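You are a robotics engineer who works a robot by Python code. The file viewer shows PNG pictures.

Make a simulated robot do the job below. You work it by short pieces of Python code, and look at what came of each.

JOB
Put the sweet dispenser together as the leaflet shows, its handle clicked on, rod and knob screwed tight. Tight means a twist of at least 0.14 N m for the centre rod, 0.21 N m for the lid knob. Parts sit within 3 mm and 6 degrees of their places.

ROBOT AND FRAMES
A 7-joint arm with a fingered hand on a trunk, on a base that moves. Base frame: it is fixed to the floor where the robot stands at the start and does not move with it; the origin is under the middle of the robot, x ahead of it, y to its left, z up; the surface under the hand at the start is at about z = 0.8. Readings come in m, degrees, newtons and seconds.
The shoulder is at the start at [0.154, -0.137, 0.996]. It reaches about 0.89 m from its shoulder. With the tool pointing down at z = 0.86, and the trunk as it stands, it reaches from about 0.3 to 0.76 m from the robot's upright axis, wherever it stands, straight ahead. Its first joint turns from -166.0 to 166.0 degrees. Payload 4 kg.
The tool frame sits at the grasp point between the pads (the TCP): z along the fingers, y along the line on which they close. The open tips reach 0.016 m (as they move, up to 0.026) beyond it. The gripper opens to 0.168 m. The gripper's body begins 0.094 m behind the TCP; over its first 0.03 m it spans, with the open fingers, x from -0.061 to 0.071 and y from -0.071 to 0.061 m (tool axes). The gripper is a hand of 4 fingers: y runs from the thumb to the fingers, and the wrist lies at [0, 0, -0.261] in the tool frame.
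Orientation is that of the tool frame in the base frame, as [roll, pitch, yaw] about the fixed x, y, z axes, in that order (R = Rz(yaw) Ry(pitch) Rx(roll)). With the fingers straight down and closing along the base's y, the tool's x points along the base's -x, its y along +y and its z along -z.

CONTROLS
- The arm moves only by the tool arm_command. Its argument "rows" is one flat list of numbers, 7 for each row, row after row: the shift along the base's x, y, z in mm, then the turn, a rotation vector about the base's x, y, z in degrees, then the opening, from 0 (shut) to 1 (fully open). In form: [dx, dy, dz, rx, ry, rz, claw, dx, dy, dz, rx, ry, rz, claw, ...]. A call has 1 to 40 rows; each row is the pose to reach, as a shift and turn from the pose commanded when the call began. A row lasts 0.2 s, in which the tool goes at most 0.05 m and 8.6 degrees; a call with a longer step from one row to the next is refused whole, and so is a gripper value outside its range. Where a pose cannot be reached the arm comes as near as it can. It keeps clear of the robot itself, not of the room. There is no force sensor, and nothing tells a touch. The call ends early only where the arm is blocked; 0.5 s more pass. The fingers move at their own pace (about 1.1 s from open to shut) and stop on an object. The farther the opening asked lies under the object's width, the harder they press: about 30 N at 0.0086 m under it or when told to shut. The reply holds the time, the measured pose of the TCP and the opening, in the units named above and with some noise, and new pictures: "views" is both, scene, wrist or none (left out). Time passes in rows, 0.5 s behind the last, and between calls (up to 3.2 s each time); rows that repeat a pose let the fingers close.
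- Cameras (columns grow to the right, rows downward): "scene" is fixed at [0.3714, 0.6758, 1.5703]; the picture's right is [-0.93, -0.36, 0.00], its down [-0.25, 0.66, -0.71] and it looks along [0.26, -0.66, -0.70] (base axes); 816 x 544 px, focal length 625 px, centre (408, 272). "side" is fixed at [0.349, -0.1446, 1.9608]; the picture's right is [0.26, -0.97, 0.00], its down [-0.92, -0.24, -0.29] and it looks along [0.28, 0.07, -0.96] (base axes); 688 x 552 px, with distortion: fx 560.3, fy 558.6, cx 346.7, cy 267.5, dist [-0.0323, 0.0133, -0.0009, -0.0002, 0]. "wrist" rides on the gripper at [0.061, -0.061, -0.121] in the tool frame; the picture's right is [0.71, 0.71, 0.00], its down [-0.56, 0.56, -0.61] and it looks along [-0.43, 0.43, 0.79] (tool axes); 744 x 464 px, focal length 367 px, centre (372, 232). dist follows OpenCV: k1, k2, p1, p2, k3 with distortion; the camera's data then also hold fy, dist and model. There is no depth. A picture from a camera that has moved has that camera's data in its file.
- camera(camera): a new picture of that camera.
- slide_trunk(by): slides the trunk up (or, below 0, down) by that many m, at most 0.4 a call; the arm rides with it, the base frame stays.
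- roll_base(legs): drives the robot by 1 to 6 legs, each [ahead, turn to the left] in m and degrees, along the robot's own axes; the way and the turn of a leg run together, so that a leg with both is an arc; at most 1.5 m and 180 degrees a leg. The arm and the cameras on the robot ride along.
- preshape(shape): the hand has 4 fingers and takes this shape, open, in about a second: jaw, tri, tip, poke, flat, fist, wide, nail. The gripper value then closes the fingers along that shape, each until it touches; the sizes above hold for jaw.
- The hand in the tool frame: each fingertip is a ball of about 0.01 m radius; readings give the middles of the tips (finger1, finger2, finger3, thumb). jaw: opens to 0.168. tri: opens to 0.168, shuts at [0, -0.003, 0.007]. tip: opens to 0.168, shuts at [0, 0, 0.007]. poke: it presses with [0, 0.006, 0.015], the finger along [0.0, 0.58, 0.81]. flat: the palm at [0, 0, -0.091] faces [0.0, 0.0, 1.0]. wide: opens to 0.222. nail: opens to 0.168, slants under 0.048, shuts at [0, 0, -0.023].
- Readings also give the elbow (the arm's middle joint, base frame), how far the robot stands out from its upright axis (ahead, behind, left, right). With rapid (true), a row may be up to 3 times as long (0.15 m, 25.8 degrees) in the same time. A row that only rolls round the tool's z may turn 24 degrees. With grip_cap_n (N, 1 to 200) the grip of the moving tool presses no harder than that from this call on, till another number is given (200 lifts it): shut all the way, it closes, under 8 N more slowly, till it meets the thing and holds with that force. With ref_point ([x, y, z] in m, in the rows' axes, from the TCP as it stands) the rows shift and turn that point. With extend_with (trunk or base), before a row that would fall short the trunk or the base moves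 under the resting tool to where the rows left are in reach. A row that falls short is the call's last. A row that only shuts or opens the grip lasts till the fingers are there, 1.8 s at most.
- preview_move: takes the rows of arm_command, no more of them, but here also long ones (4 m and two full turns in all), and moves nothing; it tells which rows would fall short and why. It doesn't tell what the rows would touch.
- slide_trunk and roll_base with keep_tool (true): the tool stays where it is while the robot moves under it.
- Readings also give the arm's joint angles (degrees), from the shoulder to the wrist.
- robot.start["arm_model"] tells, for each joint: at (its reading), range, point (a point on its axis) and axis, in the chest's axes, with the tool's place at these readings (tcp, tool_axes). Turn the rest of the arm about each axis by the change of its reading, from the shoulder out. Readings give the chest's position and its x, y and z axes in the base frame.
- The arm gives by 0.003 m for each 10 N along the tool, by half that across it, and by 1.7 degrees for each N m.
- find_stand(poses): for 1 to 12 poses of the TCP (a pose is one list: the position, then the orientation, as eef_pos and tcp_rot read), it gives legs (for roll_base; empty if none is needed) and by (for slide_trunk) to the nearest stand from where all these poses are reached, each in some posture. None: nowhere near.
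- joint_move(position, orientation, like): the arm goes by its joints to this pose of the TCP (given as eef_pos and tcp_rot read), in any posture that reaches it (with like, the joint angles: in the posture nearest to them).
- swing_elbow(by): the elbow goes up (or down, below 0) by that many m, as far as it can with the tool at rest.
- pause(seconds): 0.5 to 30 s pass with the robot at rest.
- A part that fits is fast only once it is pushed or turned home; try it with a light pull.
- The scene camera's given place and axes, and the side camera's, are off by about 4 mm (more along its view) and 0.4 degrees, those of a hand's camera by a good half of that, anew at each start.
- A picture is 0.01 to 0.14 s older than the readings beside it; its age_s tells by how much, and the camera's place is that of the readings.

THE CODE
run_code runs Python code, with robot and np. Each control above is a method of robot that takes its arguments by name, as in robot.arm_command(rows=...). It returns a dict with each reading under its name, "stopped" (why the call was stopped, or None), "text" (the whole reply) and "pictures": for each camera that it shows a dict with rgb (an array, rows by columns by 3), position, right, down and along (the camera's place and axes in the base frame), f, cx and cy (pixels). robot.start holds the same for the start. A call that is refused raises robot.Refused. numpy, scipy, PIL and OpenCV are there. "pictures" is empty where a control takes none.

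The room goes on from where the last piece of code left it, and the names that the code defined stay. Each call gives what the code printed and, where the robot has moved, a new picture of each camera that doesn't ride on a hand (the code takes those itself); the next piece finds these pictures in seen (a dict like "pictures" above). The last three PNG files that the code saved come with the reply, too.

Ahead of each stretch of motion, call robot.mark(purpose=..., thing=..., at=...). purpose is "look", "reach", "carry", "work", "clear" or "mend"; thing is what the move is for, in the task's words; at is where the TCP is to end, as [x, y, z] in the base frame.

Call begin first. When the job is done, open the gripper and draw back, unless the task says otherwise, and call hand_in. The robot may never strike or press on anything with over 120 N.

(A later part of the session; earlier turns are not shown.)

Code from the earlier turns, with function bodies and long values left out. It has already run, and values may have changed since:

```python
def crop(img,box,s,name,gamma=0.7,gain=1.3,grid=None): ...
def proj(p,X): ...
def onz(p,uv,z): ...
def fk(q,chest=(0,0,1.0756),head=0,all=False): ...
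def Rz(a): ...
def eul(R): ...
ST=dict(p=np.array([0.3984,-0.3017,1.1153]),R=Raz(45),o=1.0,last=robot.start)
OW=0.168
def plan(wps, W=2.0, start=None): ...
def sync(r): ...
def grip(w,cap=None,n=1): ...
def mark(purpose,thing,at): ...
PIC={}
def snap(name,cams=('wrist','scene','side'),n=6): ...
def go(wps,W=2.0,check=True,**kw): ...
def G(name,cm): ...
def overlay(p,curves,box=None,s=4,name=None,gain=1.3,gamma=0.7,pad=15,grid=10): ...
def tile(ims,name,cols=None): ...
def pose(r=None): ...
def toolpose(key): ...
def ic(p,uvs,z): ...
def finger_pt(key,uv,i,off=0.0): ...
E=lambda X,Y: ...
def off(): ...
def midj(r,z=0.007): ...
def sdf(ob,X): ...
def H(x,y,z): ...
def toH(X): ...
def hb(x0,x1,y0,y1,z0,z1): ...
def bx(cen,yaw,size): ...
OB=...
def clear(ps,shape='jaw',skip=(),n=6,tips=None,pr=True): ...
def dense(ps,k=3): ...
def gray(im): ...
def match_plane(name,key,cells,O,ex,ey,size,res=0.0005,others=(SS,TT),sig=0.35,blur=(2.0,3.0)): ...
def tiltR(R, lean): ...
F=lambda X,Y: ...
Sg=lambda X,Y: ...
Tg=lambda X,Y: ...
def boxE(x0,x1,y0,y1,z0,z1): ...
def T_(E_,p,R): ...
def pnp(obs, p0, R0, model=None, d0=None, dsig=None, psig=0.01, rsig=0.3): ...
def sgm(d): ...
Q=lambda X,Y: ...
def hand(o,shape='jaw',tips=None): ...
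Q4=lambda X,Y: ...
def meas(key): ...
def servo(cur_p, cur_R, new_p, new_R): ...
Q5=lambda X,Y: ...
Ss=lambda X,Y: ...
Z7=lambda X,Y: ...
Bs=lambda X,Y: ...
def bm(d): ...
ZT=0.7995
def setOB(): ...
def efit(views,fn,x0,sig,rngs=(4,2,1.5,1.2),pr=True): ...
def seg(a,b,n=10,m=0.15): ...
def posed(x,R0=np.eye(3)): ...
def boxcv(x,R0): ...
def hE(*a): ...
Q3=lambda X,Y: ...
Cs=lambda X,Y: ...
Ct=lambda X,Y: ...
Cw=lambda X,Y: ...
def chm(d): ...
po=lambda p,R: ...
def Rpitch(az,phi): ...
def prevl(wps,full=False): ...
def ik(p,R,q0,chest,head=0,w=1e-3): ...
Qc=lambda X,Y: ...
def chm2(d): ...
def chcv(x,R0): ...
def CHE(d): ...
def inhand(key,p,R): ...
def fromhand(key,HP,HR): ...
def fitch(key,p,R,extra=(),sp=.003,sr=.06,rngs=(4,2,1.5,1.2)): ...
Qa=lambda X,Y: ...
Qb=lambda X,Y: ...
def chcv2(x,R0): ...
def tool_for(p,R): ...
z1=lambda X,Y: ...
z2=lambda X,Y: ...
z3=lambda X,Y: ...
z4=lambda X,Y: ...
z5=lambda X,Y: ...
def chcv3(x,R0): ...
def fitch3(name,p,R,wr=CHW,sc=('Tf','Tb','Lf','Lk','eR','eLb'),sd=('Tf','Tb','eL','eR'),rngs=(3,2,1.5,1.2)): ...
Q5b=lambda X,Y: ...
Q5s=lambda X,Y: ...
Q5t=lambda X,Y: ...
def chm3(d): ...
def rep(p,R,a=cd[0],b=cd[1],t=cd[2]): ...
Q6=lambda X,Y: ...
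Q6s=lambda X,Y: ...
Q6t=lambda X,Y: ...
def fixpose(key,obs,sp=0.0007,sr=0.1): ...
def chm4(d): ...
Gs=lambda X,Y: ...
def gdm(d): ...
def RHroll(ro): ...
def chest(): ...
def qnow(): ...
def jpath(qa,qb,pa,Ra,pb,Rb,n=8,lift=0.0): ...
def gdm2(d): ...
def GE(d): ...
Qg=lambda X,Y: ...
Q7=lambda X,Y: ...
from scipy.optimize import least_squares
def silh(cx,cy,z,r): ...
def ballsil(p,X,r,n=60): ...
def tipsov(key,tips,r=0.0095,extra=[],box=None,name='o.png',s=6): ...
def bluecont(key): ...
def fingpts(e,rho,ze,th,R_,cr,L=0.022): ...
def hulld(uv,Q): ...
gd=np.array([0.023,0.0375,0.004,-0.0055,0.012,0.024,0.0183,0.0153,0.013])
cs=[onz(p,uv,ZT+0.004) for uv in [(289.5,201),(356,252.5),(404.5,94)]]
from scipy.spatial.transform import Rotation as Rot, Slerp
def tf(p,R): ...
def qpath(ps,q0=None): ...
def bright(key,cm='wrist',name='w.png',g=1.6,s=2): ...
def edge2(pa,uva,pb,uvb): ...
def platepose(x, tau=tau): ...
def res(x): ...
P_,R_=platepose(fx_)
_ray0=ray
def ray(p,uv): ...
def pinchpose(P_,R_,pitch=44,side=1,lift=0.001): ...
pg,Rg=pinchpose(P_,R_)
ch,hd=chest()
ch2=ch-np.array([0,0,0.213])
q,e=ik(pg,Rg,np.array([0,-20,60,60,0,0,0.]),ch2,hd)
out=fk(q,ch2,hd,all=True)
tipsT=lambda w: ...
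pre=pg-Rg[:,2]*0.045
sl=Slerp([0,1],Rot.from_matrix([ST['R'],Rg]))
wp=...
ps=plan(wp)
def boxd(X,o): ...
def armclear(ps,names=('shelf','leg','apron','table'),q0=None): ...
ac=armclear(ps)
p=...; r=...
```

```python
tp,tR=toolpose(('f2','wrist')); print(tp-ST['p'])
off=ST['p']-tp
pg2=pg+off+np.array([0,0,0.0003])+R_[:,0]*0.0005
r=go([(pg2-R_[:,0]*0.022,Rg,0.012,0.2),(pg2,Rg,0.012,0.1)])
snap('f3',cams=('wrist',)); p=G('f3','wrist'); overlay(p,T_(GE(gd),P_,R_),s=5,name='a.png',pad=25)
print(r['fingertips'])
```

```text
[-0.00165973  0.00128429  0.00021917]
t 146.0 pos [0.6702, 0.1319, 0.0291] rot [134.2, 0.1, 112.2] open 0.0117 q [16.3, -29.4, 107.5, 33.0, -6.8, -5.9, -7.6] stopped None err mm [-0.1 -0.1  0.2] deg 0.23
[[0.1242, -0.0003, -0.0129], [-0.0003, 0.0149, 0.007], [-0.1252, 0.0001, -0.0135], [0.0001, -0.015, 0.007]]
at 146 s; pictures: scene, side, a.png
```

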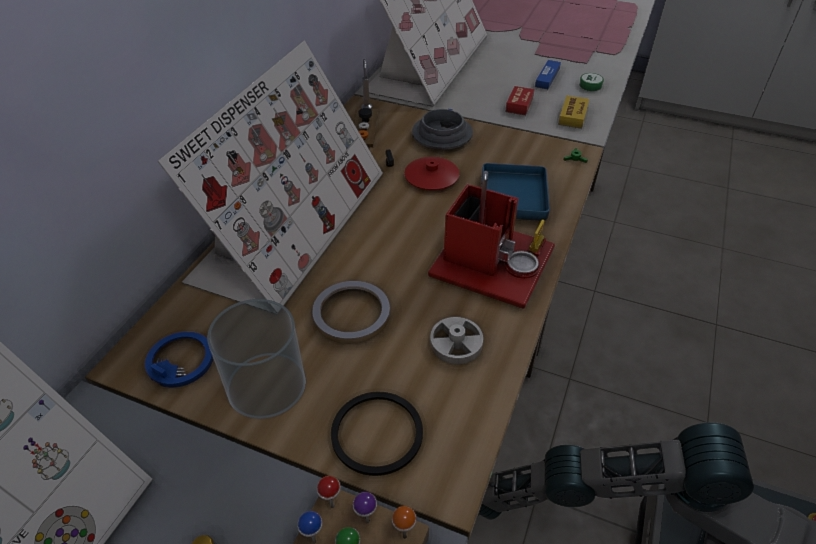

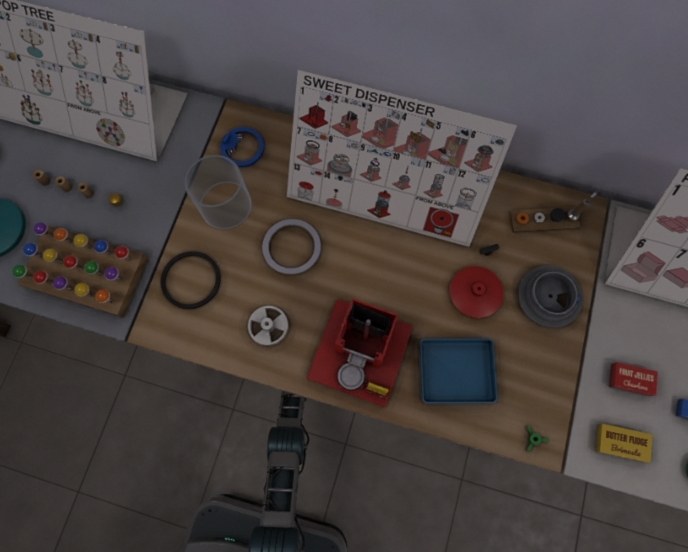

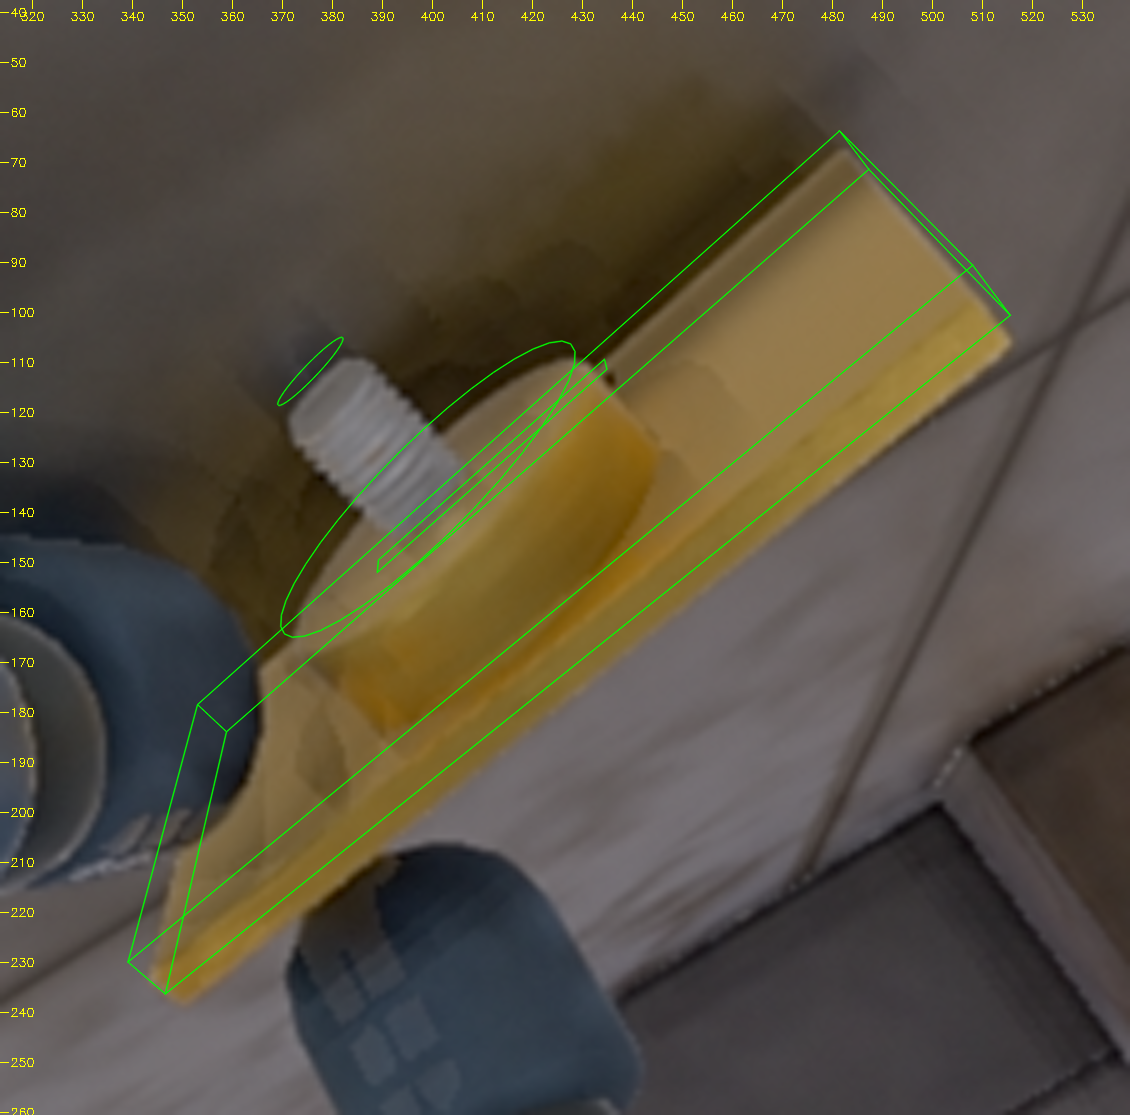

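```python
def pnp2(obs,P0,R0_,ps=0.01,rs=0.3,pr=True):
    def res(x):
        R=Rot.from_rotvec(x[3:]).as_matrix()@R0_; P=P0+x[:3]
        return np.concatenate([(proj(o[0],(P+R@np.array(o[1],float))[None])[0]-o[2])/(o[3] if len(o)>3 else 1) for o in obs]+[x[:3]/ps,x[3:]/rs])
    s=least_squares(res,np.zeros(6),x_scale=[.001]*3+[.01]*3)
    if pr: print('res',np.round(s.fun[:-6],1),'d mm',np.round(s.x[:3]*1e3,1),'deg',np.round(np.degrees(s.x[3:]),1))
    return P0+s.x[:3],Rot.from_rotvec(s.x[3:]).as_matrix()@R0_
p=G('f3','wrist')
P3,R3=pnp2([(p,(0.023,-0.0373,0.004),(483,67.5)),(p,(-0.023,-0.0373,0),(516,105.8)),(p,(-0.023,0.0373,0.004),(343.7,231.8)),(p,(-0.023,0.0373,0),(350.5,238.3)),(p,(-0.0055,0,0.024),(377.8,115.5))],P_,R_,rs=0.03)
tp,tR=toolpose(('f3','wrist'))
for t in ([0,0.0149,0.007],[0,-0.015,0.007],[0,0,0.007]): print(np.round(R3.T@(tp+tR@np.array(t)-P3),4))
```

```text
res [-0.2 -0.2 -0.  -0.1 -0.5  0.1  0.  -0.2  0.6  0.4] d mm [2.1 0.5 0.9] deg [-0.  -0.   0.6]
[-0.0116  0.0269 -0.0127]
[-0.0146  0.0268  0.017 ]
[-0.0131  0.0268  0.0021]
at 146 s; pictures: none, as the robot has not moved
```

```python
r=grip(0.0,20)
snap('f4',cams=('wrist',))
r=go([(pg2+np.array([-0.008,-0.003,0.012]),Rg,0,0.12),(pg2+np.array([-0.04,-0.016,0.045]),Rg,0,0.3)])
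print(r['fingertips'])
snap('f5',cams=('wrist',))
a=crop(PIC['f4','wrist']['rgb'],(300,40,560,280),3,'a.png',grid=20); b=crop(PIC['f5','wrist']['rgb'],(300,40,560,280),3,'a.png',grid=20)
tile([a,b],'a.png')
```

```text
t 147.4 pos [0.6701, 0.1318, 0.029] rot [134.1, 0.2, 112.4] open 0.0022 q [16.3, -29.4, 107.5, 33.0, -6.7, -6.0, -7.5] stopped None err mm [-0.2 -0.2  0.1] deg 0.26
tips [[0.1133, -0.0001, -0.002], [-0.0002, 0.0078, 0.0058], [-0.1128, -0.0008, -0.0037], [0.0001, -0.0095, 0.0053]]
t 149.5 pos [0.6302, 0.1175, 0.0735] rot [134.1, -0.2, 112.4] open 0.0018 q [29.7, -46.5, 88.6, 62.8, -4.4, -17.2, -5.2] stopped None err mm [-0.1  1.5 -0.4] deg 0.26
[[0.0972, -0.0008, 0.0047], [-0.0002, 0.0078, 0.0058], [-0.0969, -0.0003, 0.0052], [0.0001, -0.0095, 0.0053]]
at 150 s; pictures: scene, side, a.png
```

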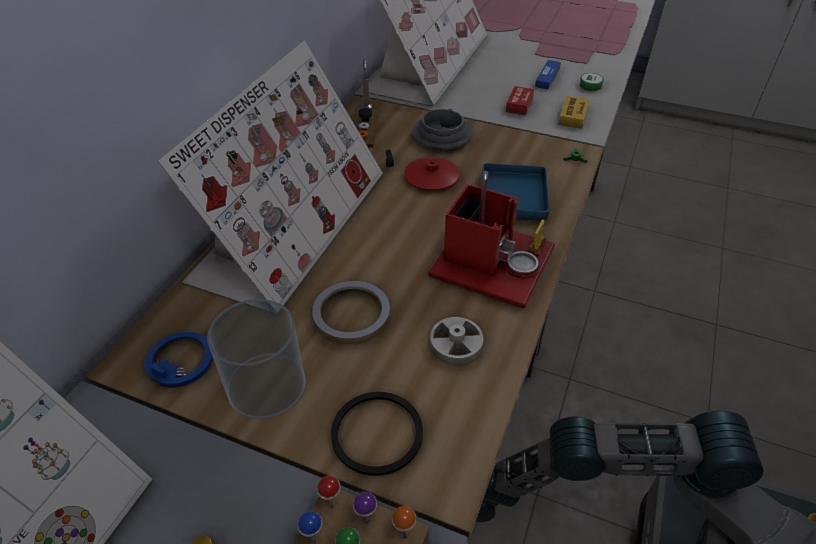

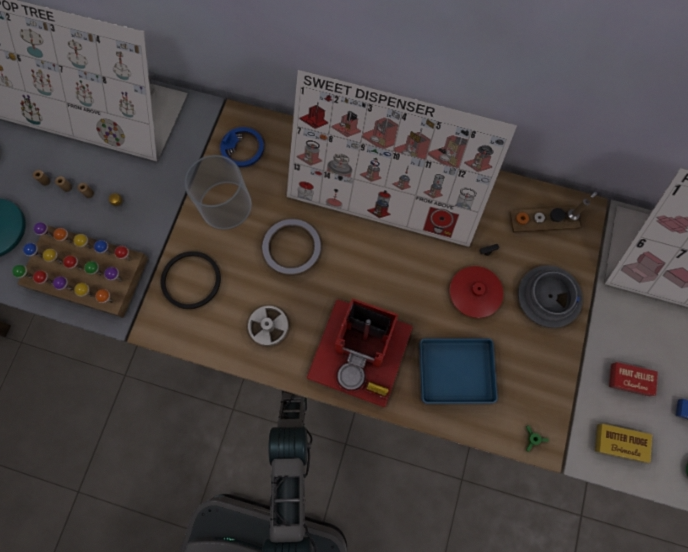

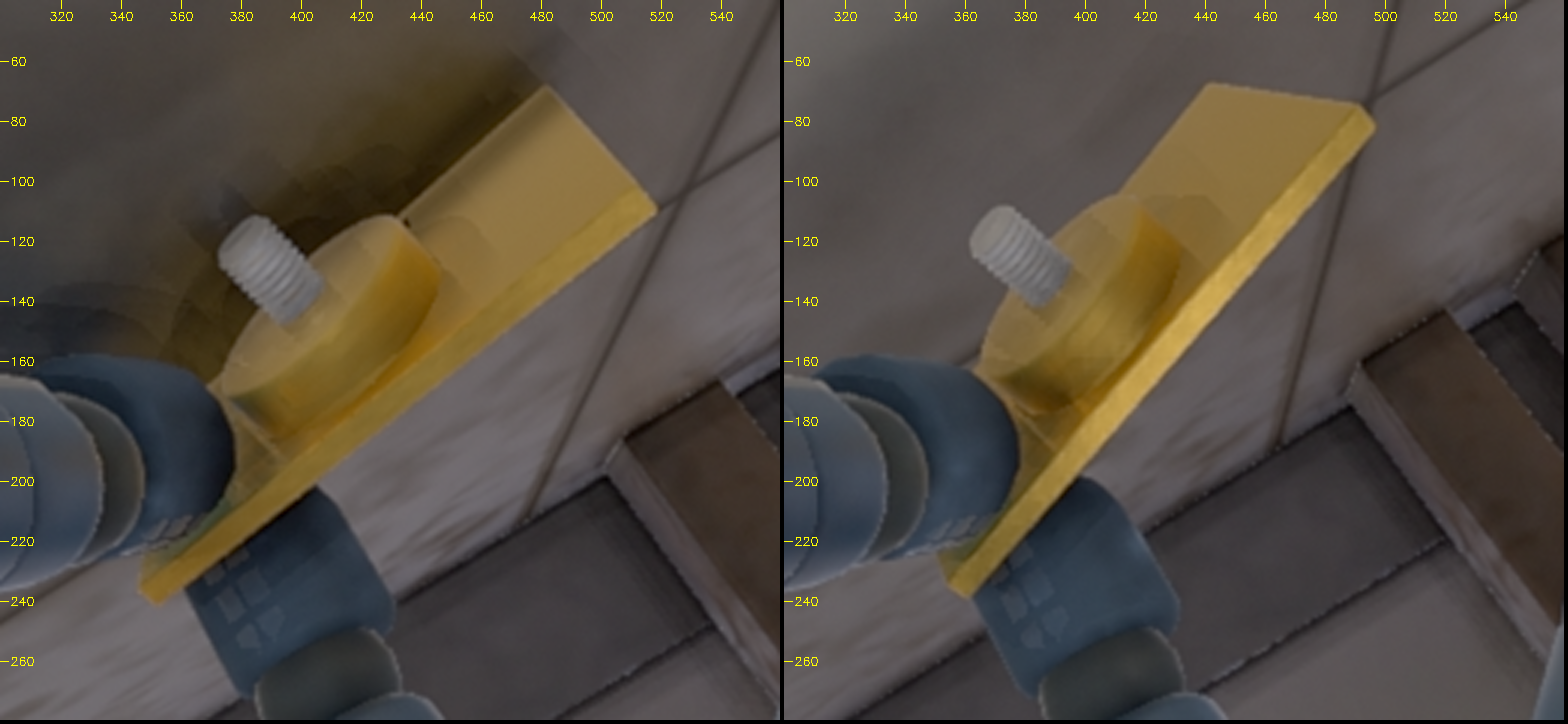

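```python
snap('f6',cams=('wrist',),n=3); bright('f6')
a=crop(PIC['f5','wrist']['rgb'],(320,40,520,260),4,'a.png',grid=10); b=crop(PIC['f6','wrist']['rgb'],(320,40,520,260),4,'a.png',grid=10)
tile([a,b],'a.png')
```

```text
at 150 s; pictures: w.png, a.png
```

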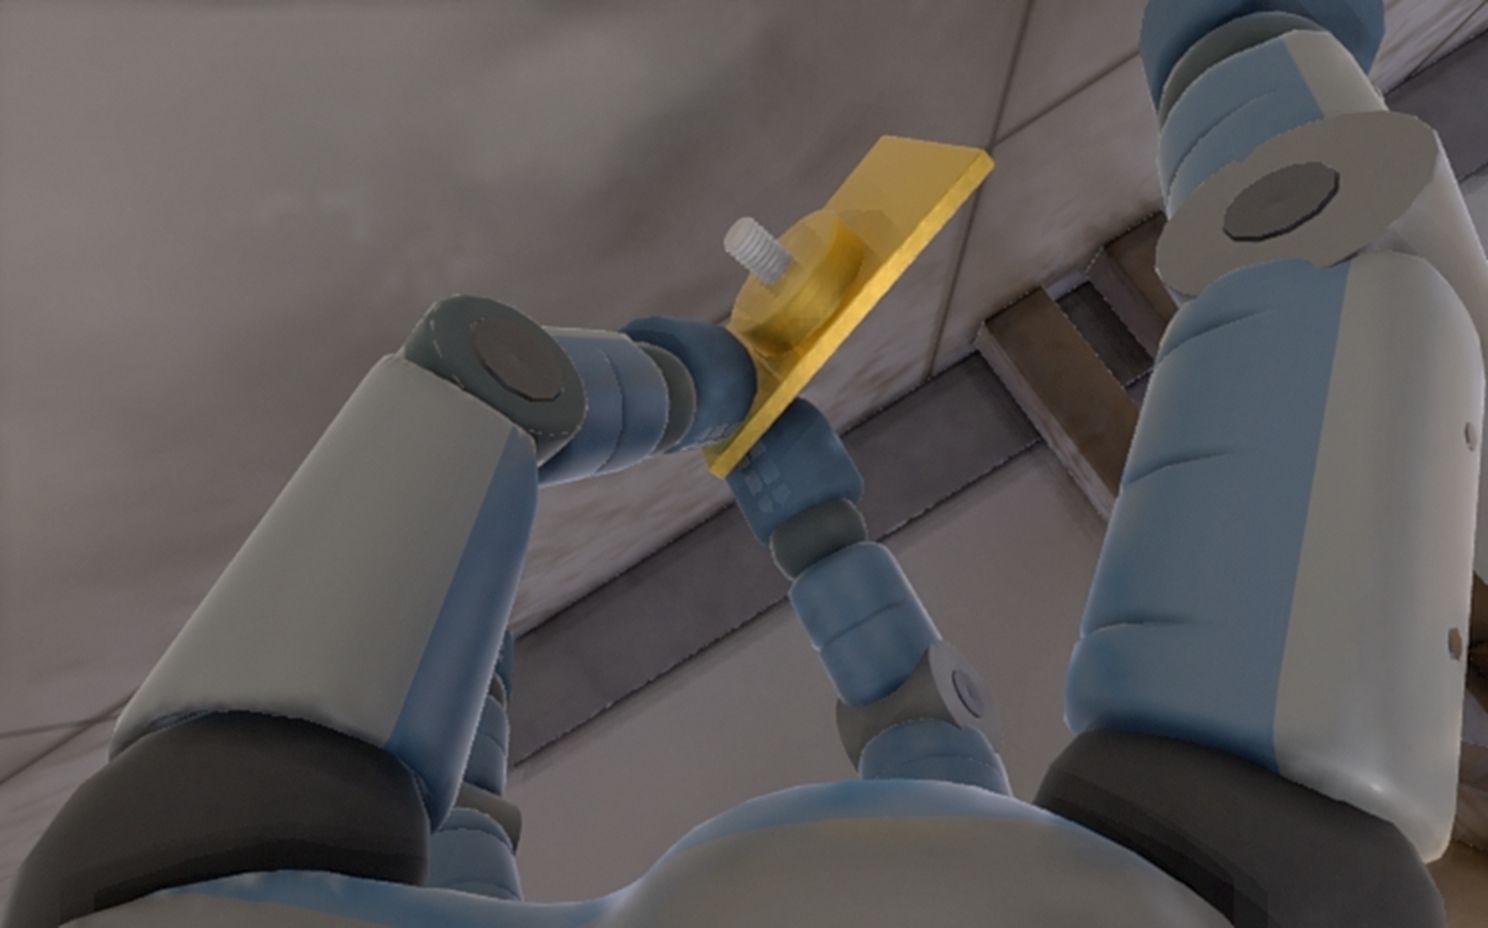

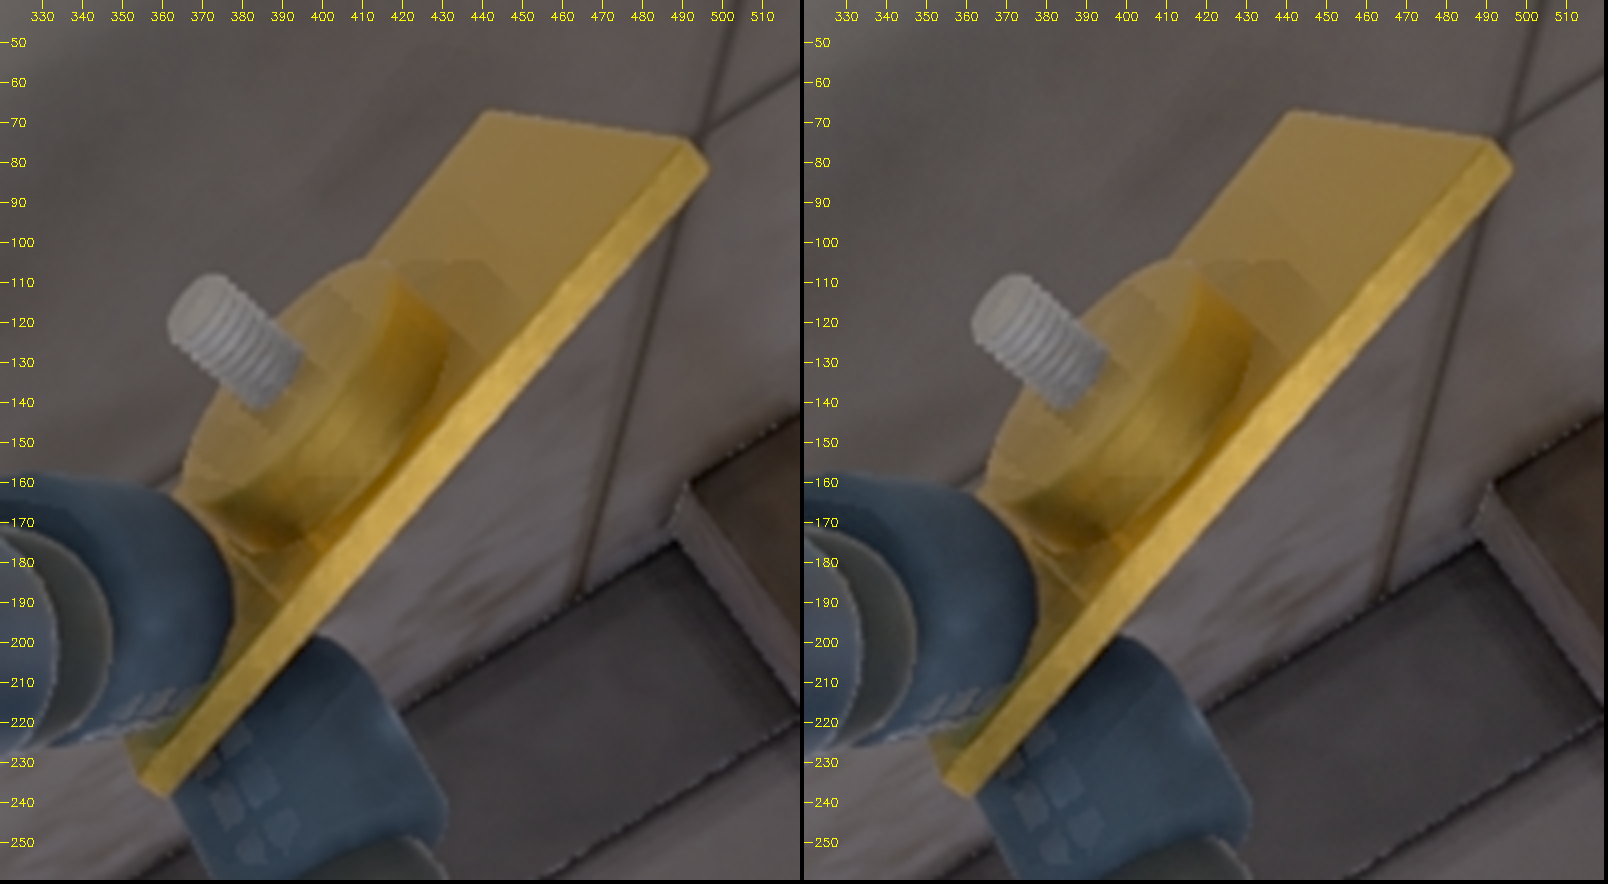

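```python
def ballrep(key,P,R):
    tp,tR=toolpose((key,'wrist'))
    for t in ([0,0.0078,0.0058],[0,-0.0095,0.0053]): print('ball',np.round(R.T@(tp+tR@np.array(t)-P),4))
    print('plate axes in tool',np.round(tR.T@R,2).T.tolist())
p=G('f5','wrist'); h3=inhand(('f3','wrist'),P3,R3); P5,R5=fromhand(('f5','wrist'),*h3)
P5,R5=pnp2([(p,(0.023,-0.0373,0.004),(441,66.8)),(p,(-0.023,-0.0373,0.004),(491,74.2)),(p,(-0.023,-0.0373,0),(497,81.8)),(p,(-0.023,0.0373,0.004),(353.5,233.5)),(p,(-0.023,0.0373,0),(361,239.5)),(p,(-0.0055,0,0.024),(369,117))],P5,R5,rs=0.5)
ballrep('f5',P5,R5); h5=inhand(('f5','wrist'),P5,R5)
e=Rg[:,2].copy(); e[2]=0; e/=np.linalg.norm(e)
Rv_=np.c_[np.cross(e,[0,0,-1.]),e,[0,0,-1.]]; print(eul(Rv_))
sl=Slerp([0,1],Rot.from_matrix([Rg,Rv_]))
wp=[(np.array([0.50,0.07,0.08]),sl(0.25).as_matrix(),0,0.35),(np.array([0.28,0.04,0.09]),Rv_,0,0.4)]
ps=plan(wp); print(len(ps)); print(np.round(qpath(ps),0)[::3]); print(prevl(wp)); clear(dense(ps),tips=tipsT(0.0)); print(armclear(ps))
```

```text
res [ 0.5  0.3 -0.5  0.1  0.4  0.5  0.3  0.6  0.6 -0.2 -1.2 -1.2] d mm [ 6.2 -2.3 -7.3] deg [-14.8   1.4 -10.2]
ball [-0.0154  0.028  -0.0045]
ball [-0.0157  0.027   0.0128]
plate axes in tool [[-0.27, -0.01, 0.96], [-0.96, 0.06, -0.27], [-0.06, -1.0, -0.03]]
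[180.           0.         112.26565218]
24
[[ 30. -47.  88.  64.  -4. -18.  -5.   0.]
 [ 35. -53.  82.  75.  -3. -19.  -4.   0.]
 [ 38. -57.  77.  86.  -2. -21.  -4.   0.]
 [ 41. -61.  72.  95.  -2. -21.  -3.   0.]
 [ 42. -64.  67. 103.  -0. -16.  -0.   0.]
 [ 41. -66.  62. 110.   1. -11.   2.   0.]
 [ 40. -67.  59. 116.   1.  -5.   4.   0.]
 [ 39. -68.  56. 120.   0.   1.   7.   0.]]
(23, 'every row is in reach')
clear: floor 51.7(r0,f3), shelf 53.6(r0,f5), leg 71.8(r11,f0), apron 308.9(r59,f5), table 359.6(r63,f5), plate 415.0(r60,f5)
{'shelf': np.float64(0.117), 'leg': np.float64(0.227), 'apron': np.float64(0.205), 'table': np.float64(0.211)}
at 150 s; pictures: scene, side
```

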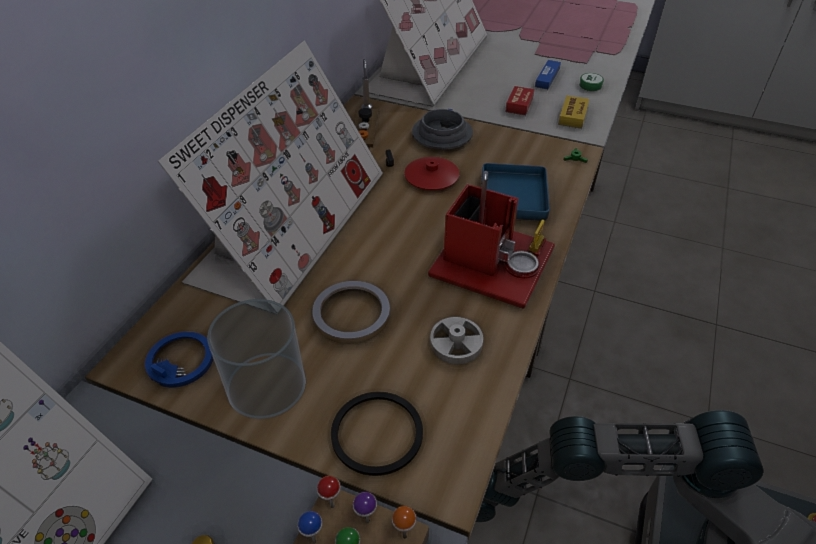

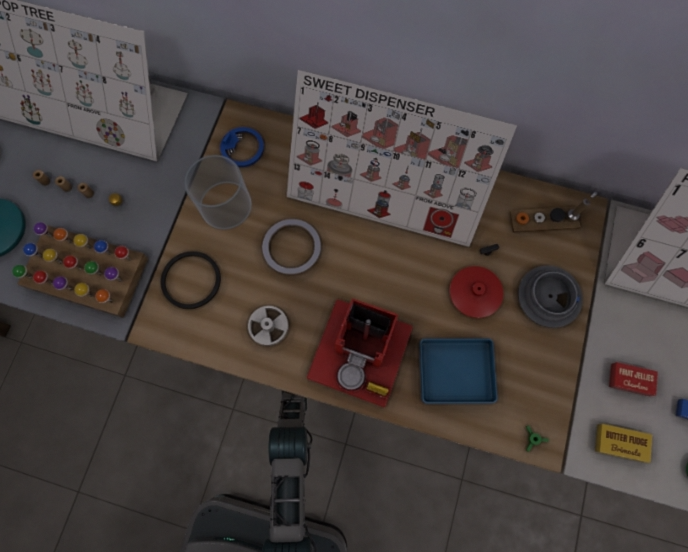

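```python
mark('mend','coin plate (bring it back onto the table)',[0.47,0.2,0.85])
r=go(wp); print(r['fingertips'],r['elbow'])
snap('f7',cams=('wrist',),n=4); bright('f7')
crop(PIC['f7','wrist']['rgb'],(320,40,520,260),5,'a.png',grid=10)
```

```text
t 154.8 pos [0.2794, 0.0408, 0.0892] rot [179.7, 0.1, 112.1] open 0.0016 q [36.3, -66.2, 54.8, 123.3, 0.2, 1.6, 7.6] stopped None err mm [-0.6  0.8 -0.8] deg 0.36
[[0.0972, -0.0008, 0.0047], [-0.0002, 0.0078, 0.0058], [-0.0969, -0.0003, 0.0052], [0.0002, -0.0089, 0.0061]] [0.2394, 0.0198, 0.6342]
at 155 s; pictures: scene, side, w.png, a.png
```

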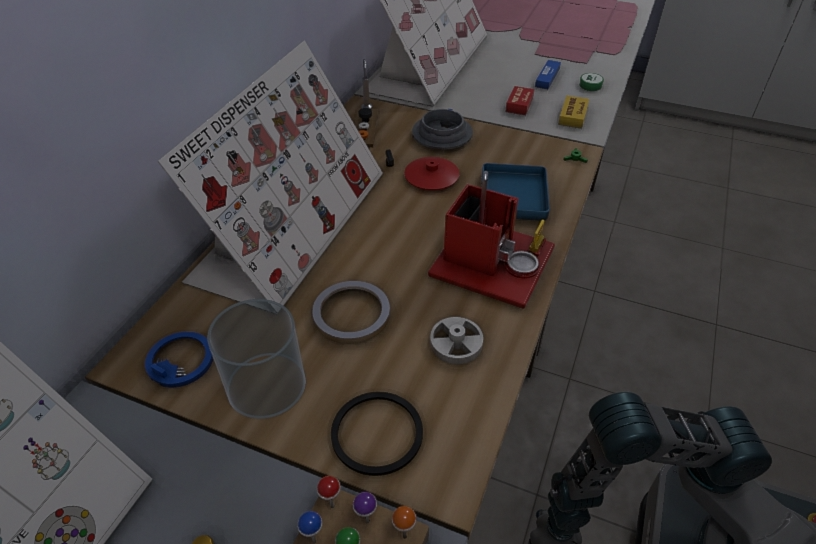

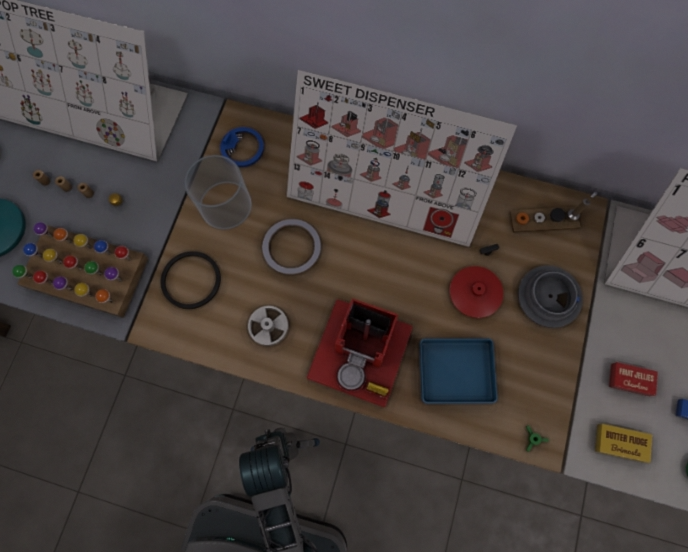

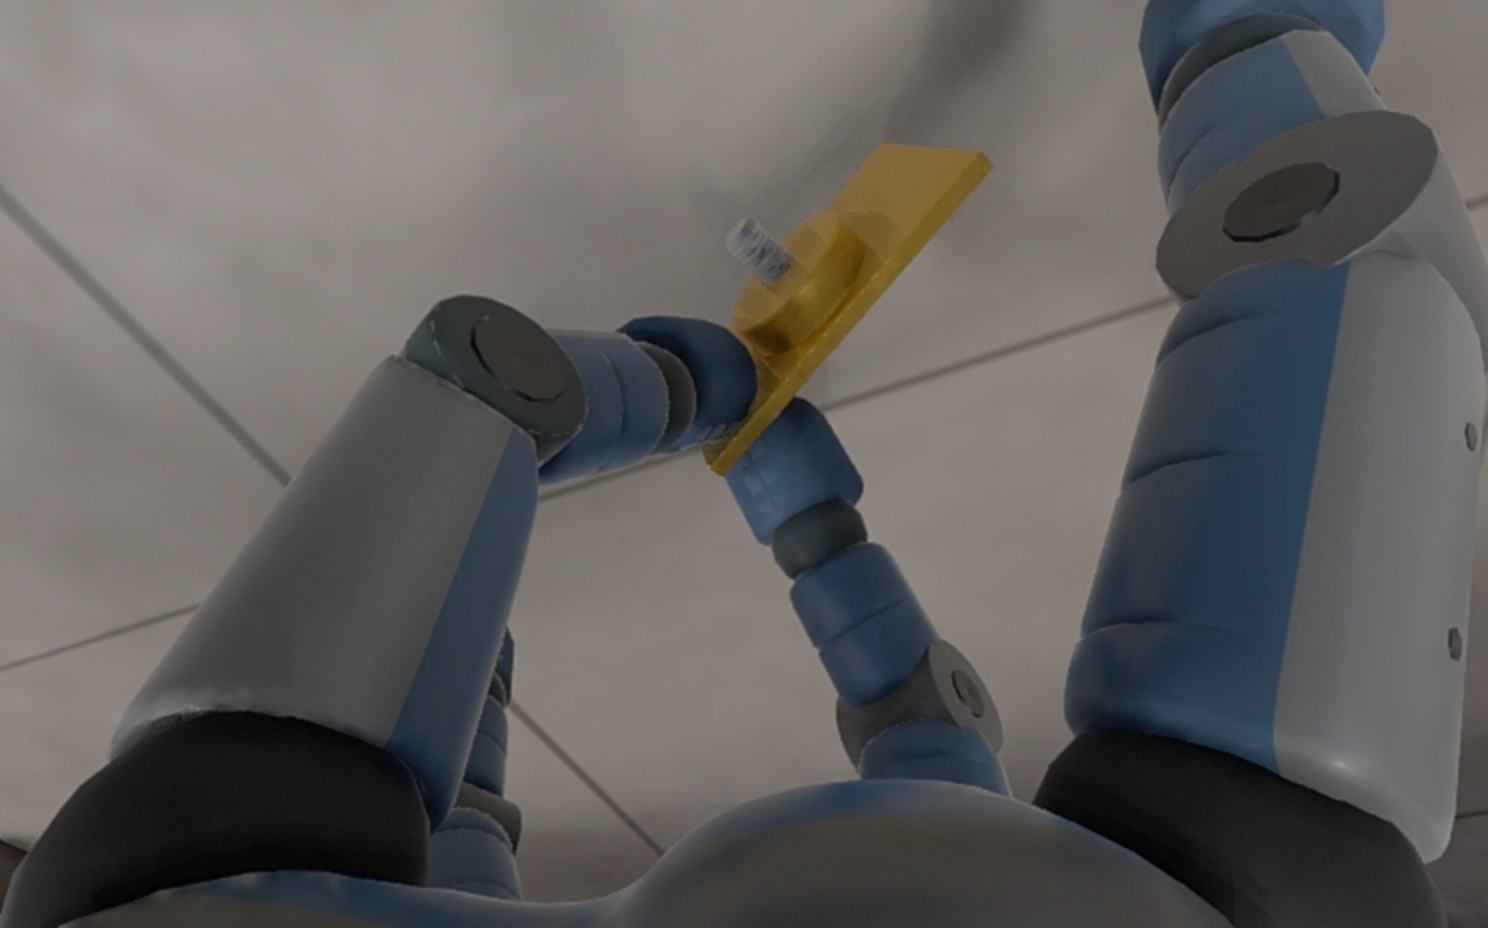

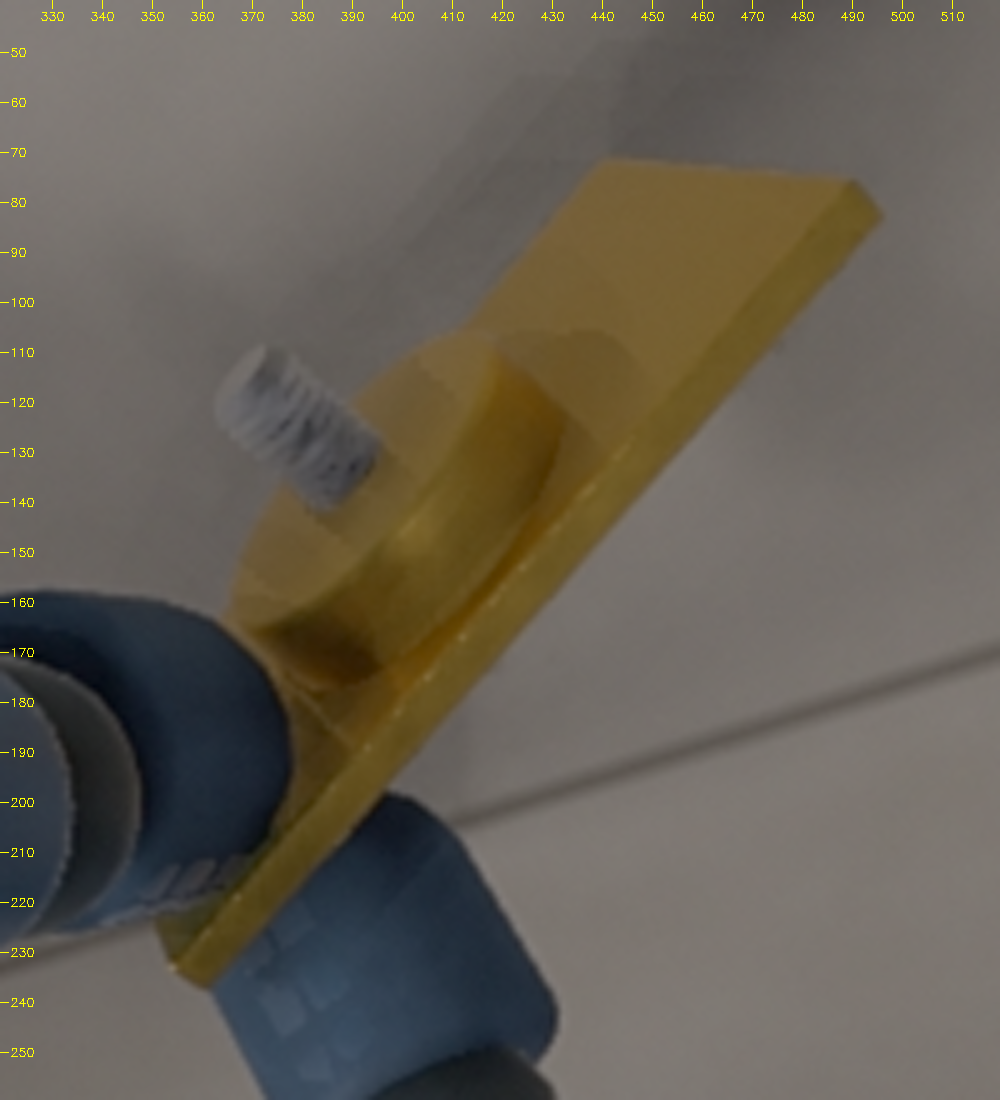

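```python
def heldfit(key,pts,h):
    p=G(key,'wrist'); P,R=fromhand((key,'wrist'),*h)
    M=[(0.023,-0.0373,0.004),(-0.023,-0.0373,0.004),(-0.023,-0.0373,0),(-0.023,0.0373,0.004),(-0.023,0.0373,0),(-0.0055,0,0.024)]
    P,R=pnp2([(p,m,uv) for m,uv in zip(M,pts) if uv is not None],P,R,rs=0.5); ballrep(key,P,R); return inhand((key,'wrist'),P,R)
h7=heldfit('f7',[(440.5,71),(490,75.3),(496,82.6),(353.3,232.3),(360.7,238),(369.5,117)],h5)
def goldmask(key):
    im=PIC[key,'wrist']['rgb'].astype(float); m=(im[...,0]>im[...,2]*1.7+6)&(im[...,1]>im[...,0]*0.55); m[:, :340]=0; m[:,520:]=0; m[260:]=0
    ys,xs=np.nonzero(m); return m.sum(),ys.max(),xs.max()
print(goldmask('f7'))
r=robot.slide_trunk(by=0.28); sync(r); ST['o']=0
snap('f8',cams=('wrist',),n=3); print(goldmask('f8'),r['clock'],r['eef_pos'],r['fingertips'])
crop(PIC['f8','wrist']['rgb'],(320,40,520,260),5,'a.png',grid=10)
```

```text
res [ 0.4  0.3 -0.5 -0.1  0.3  0.6  0.3  0.3  0.6  0.  -1.  -1.2] d mm [ 1.  -0.3 -1.2] deg [-0.7 -1.7 -0.6]
ball [-0.016   0.0279 -0.0045]
ball [-0.0166  0.0273  0.0128]
plate axes in tool [[-0.29, 0.01, 0.96], [-0.95, 0.04, -0.29], [-0.05, -1.0, -0.0]]
(np.int64(7515), np.int64(236), np.int64(495))
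(np.int64(7463), np.int64(236), np.int64(495)) 158.5 [0.2809, 0.0417, 0.3687] [[0.0972, -0.0008, 0.0047], [-0.0002, 0.0078, 0.0058], [-0.0969, -0.0003, 0.0052], [0.0002, -0.0089, 0.0061]]
at 158 s; pictures: scene, side, a.png
```

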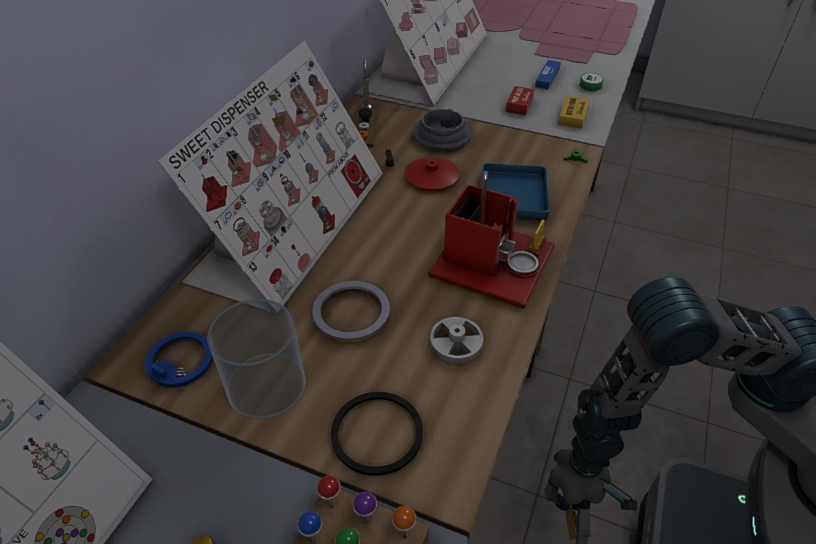

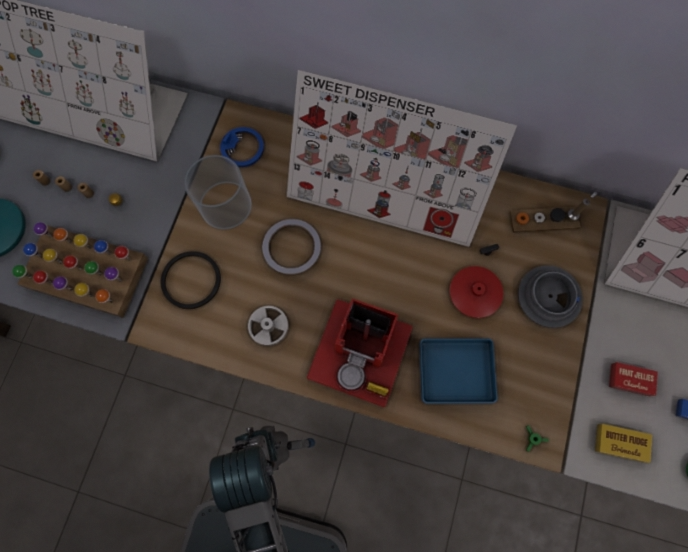

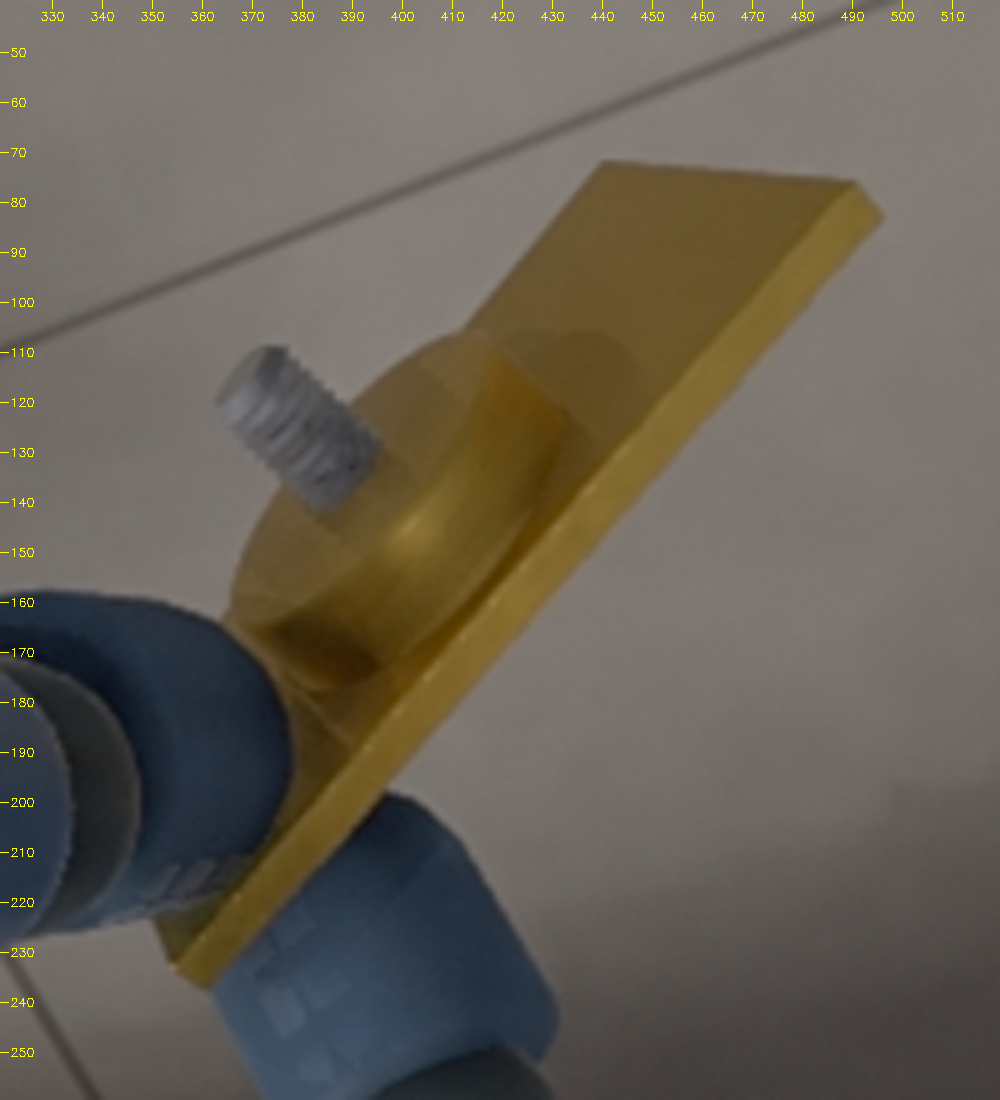

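```python
r=robot.slide_trunk(by=0.28); sync(r); ST['o']=0
snap('f9',cams=('wrist',),n=3); print(goldmask('f9'),r['clock'],r['eef_pos'],r['trunk travel left (down, up)'])
HP,HR=h7; U_,_,V_=np.linalg.svd(HR); HR=U_@V_
def leanR(daz,inc,roll=0):
    d=np.array([np.cos(np.radians(daz)),np.sin(np.radians(daz)),0]); up=np.array([0,0,1.]); a=np.radians(inc)
    z=-d*np.cos(a)-up*np.sin(a); y=d*np.sin(a)-up*np.cos(a); R=np.c_[np.cross(y,z),y,z]
    return R@Rot.from_euler('y',roll,degrees=True).as_matrix()
cor_=np.array([[sx*0.023,sy*0.0375,z] for sx in (1,-1) for sy in (1,-1) for z in (0,)])
tipsH=[[0.097,0,0.005],[0,0.008,0.006],[-0.097,0,0.005],[0,-0.009,0.006]]
for roll in (-8,0,8):
    Rp=leanR(-100,48,roll); pp=np.array([0.457,0.175,ZT+0.032])-Rp[:,2]*0.006
    print(roll,np.round(pp+(HP+cor_@HR.T)@Rp.T-[0,0,ZT],3).tolist()); clear([(pp,Rp,0)],tips=tipsH,n=3)
```

```text
(np.int64(10345), np.int64(259), np.int64(519)) 162.2 [0.281, 0.04, 0.6488] [-0.558, 0.032]
-8 [[0.435, 0.197, 0.006], [0.506, 0.208, -0.015], [0.45, 0.166, 0.037], [0.52, 0.178, 0.016]]
clear: table 12.5(r0,f0), wheel 22.6(r0,f0), apron 37.0(r0,f0)
0 [[0.44, 0.198, 0.004], [0.513, 0.203, -0.01], [0.448, 0.167, 0.037], [0.522, 0.172, 0.023]]
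clear: table 16.2(r0,f1), wheel 22.7(r0,f0), apron 40.7(r0,f1)
8 [[0.445, 0.199, 0.002], [0.52, 0.196, -0.005], [0.447, 0.168, 0.036], [0.522, 0.166, 0.029]]
clear: table 16.2(r0,f1), wheel 22.1(r0,f0), apron 40.7(r0,f1)
at 162 s; pictures: scene, side
```

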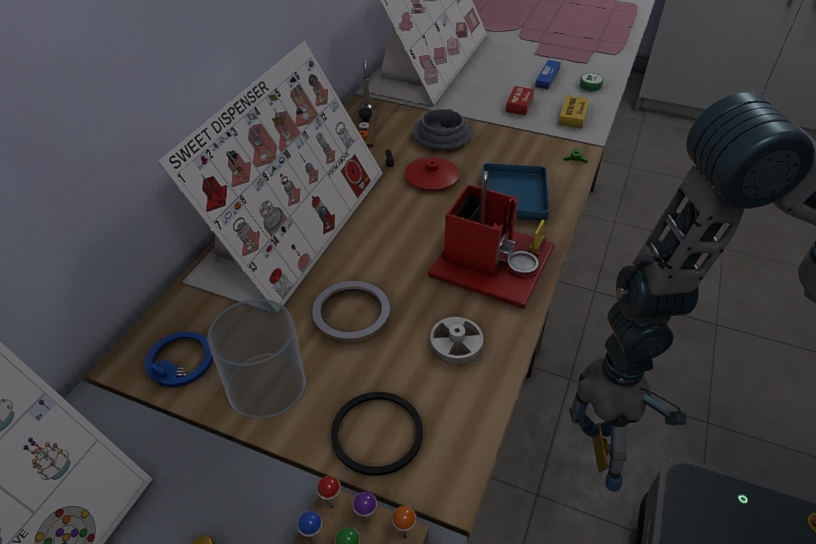

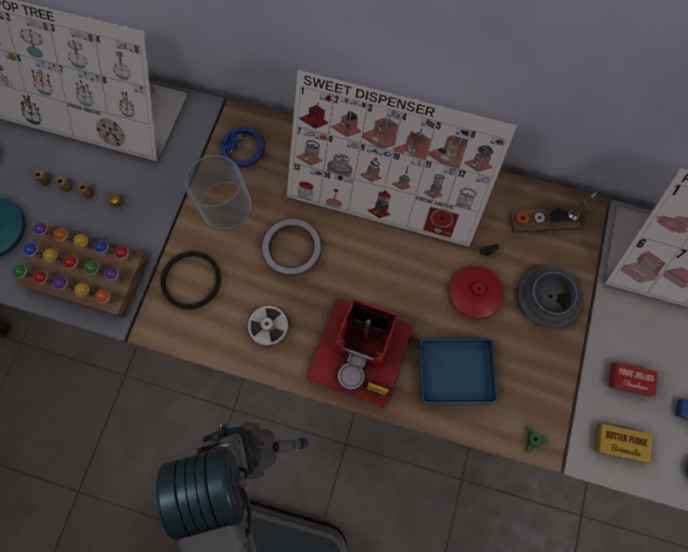

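```python
crop(PIC['f9','wrist']['rgb'],(320,40,520,260),4,'a.png',grid=10)
Rp=leanR(-100,48,15); pp=np.array([0.457,0.175,ZT+0.0315])-Rp[:,2]*0.006
print(np.round(pp+(HP+cor_@HR.T)@Rp.T-[0,0,ZT],3).tolist())
Rc=ST['R']; 
wp=[(np.array([0.275,0.05,0.80]),Rz(-20)@Rc,0,0.45),(np.array([0.29,0.08,0.895]),Rz(-50)@Rc,0,0.45),(np.array([0.42,0.15,0.895]),leanR(-85,75,5),0,0.4),(pp+[0,0,0.018],Rp,0,0.4),(pp+[0,0,0.008],Rp,0,0.15)]
ps=plan(wp); print(len(ps)); print(np.round(qpath(ps),0)[::4]); print(prevl(wp)); clear(dense(ps),tips=tipsH); print(armclear(ps))
print(min(boxd(p_+(HP+cor_@HR.T)@R__.T,OB['table']).min() for p_,R__,o_ in dense(ps)))
print([round(boxd(p_+(HP+cor_@HR.T)@R__.T,OB['table']).min(),3) for p_,R__,o_ in ps])
```

```text
[[0.45, 0.199, 0.0], [0.524, 0.191, 0.0], [0.446, 0.169, 0.035], [0.521, 0.16, 0.035]]
29
[[ 36. -66.  54. 123.   0.   2.   8.   0.]
 [ 36. -67.  38. 131.   0.  12.  19.   0.]
 [ 35. -67.  20. 134.   0.  26.  32.   0.]
 [ 31. -65.   9. 129.   0.  42.  57.   0.]
 [ 28. -54.  14. 118.  -8.  45.  82.   0.]
 [ 24. -44.  22. 109. -16.  41. 109.   0.]
 [ 28. -42.  28. 116. -26.  10. 122.   0.]
 [ 31. -42.  36. 120. -31.  -8. 122.   0.]]
(28, 'every row is in reach')
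clear: table 23.6(r86,f1), wheel 26.4(r86,f0), apron 48.1(r86,f1), leg 111.4(r86,f3), topring 112.0(r86,f0), plate 122.7(r86,f4)
{'shelf': np.float64(0.551), 'leg': np.float64(0.308), 'apron': np.float64(0.175), 'table': np.float64(0.137)}
0.008182974008115535
[np.float64(0.159), np.float64(0.151), np.float64(0.141), np.float64(0.134), np.float64(0.129), np.float64(0.127), np.float64(0.128), np.float64(0.128), np.float64(0.128), np.float64(0.126), np.float64(0.118), np.float64(0.11), np.float64(0.104), np.float64(0.095), np.float64(0.08), np.float64(0.063), np.float64(0.049), np.float64(0.04), np.float64(0.038), np.float64(0.039), np.float64(0.039), np.float64(0.039), np.float64(0.035), np.float64(0.03), np.float64(0.025), np.float64(0.02), np.float64(0.015), np.float64(0.01), np.float64(0.008)]
at 162 s; pictures: scene, side, a.png
```

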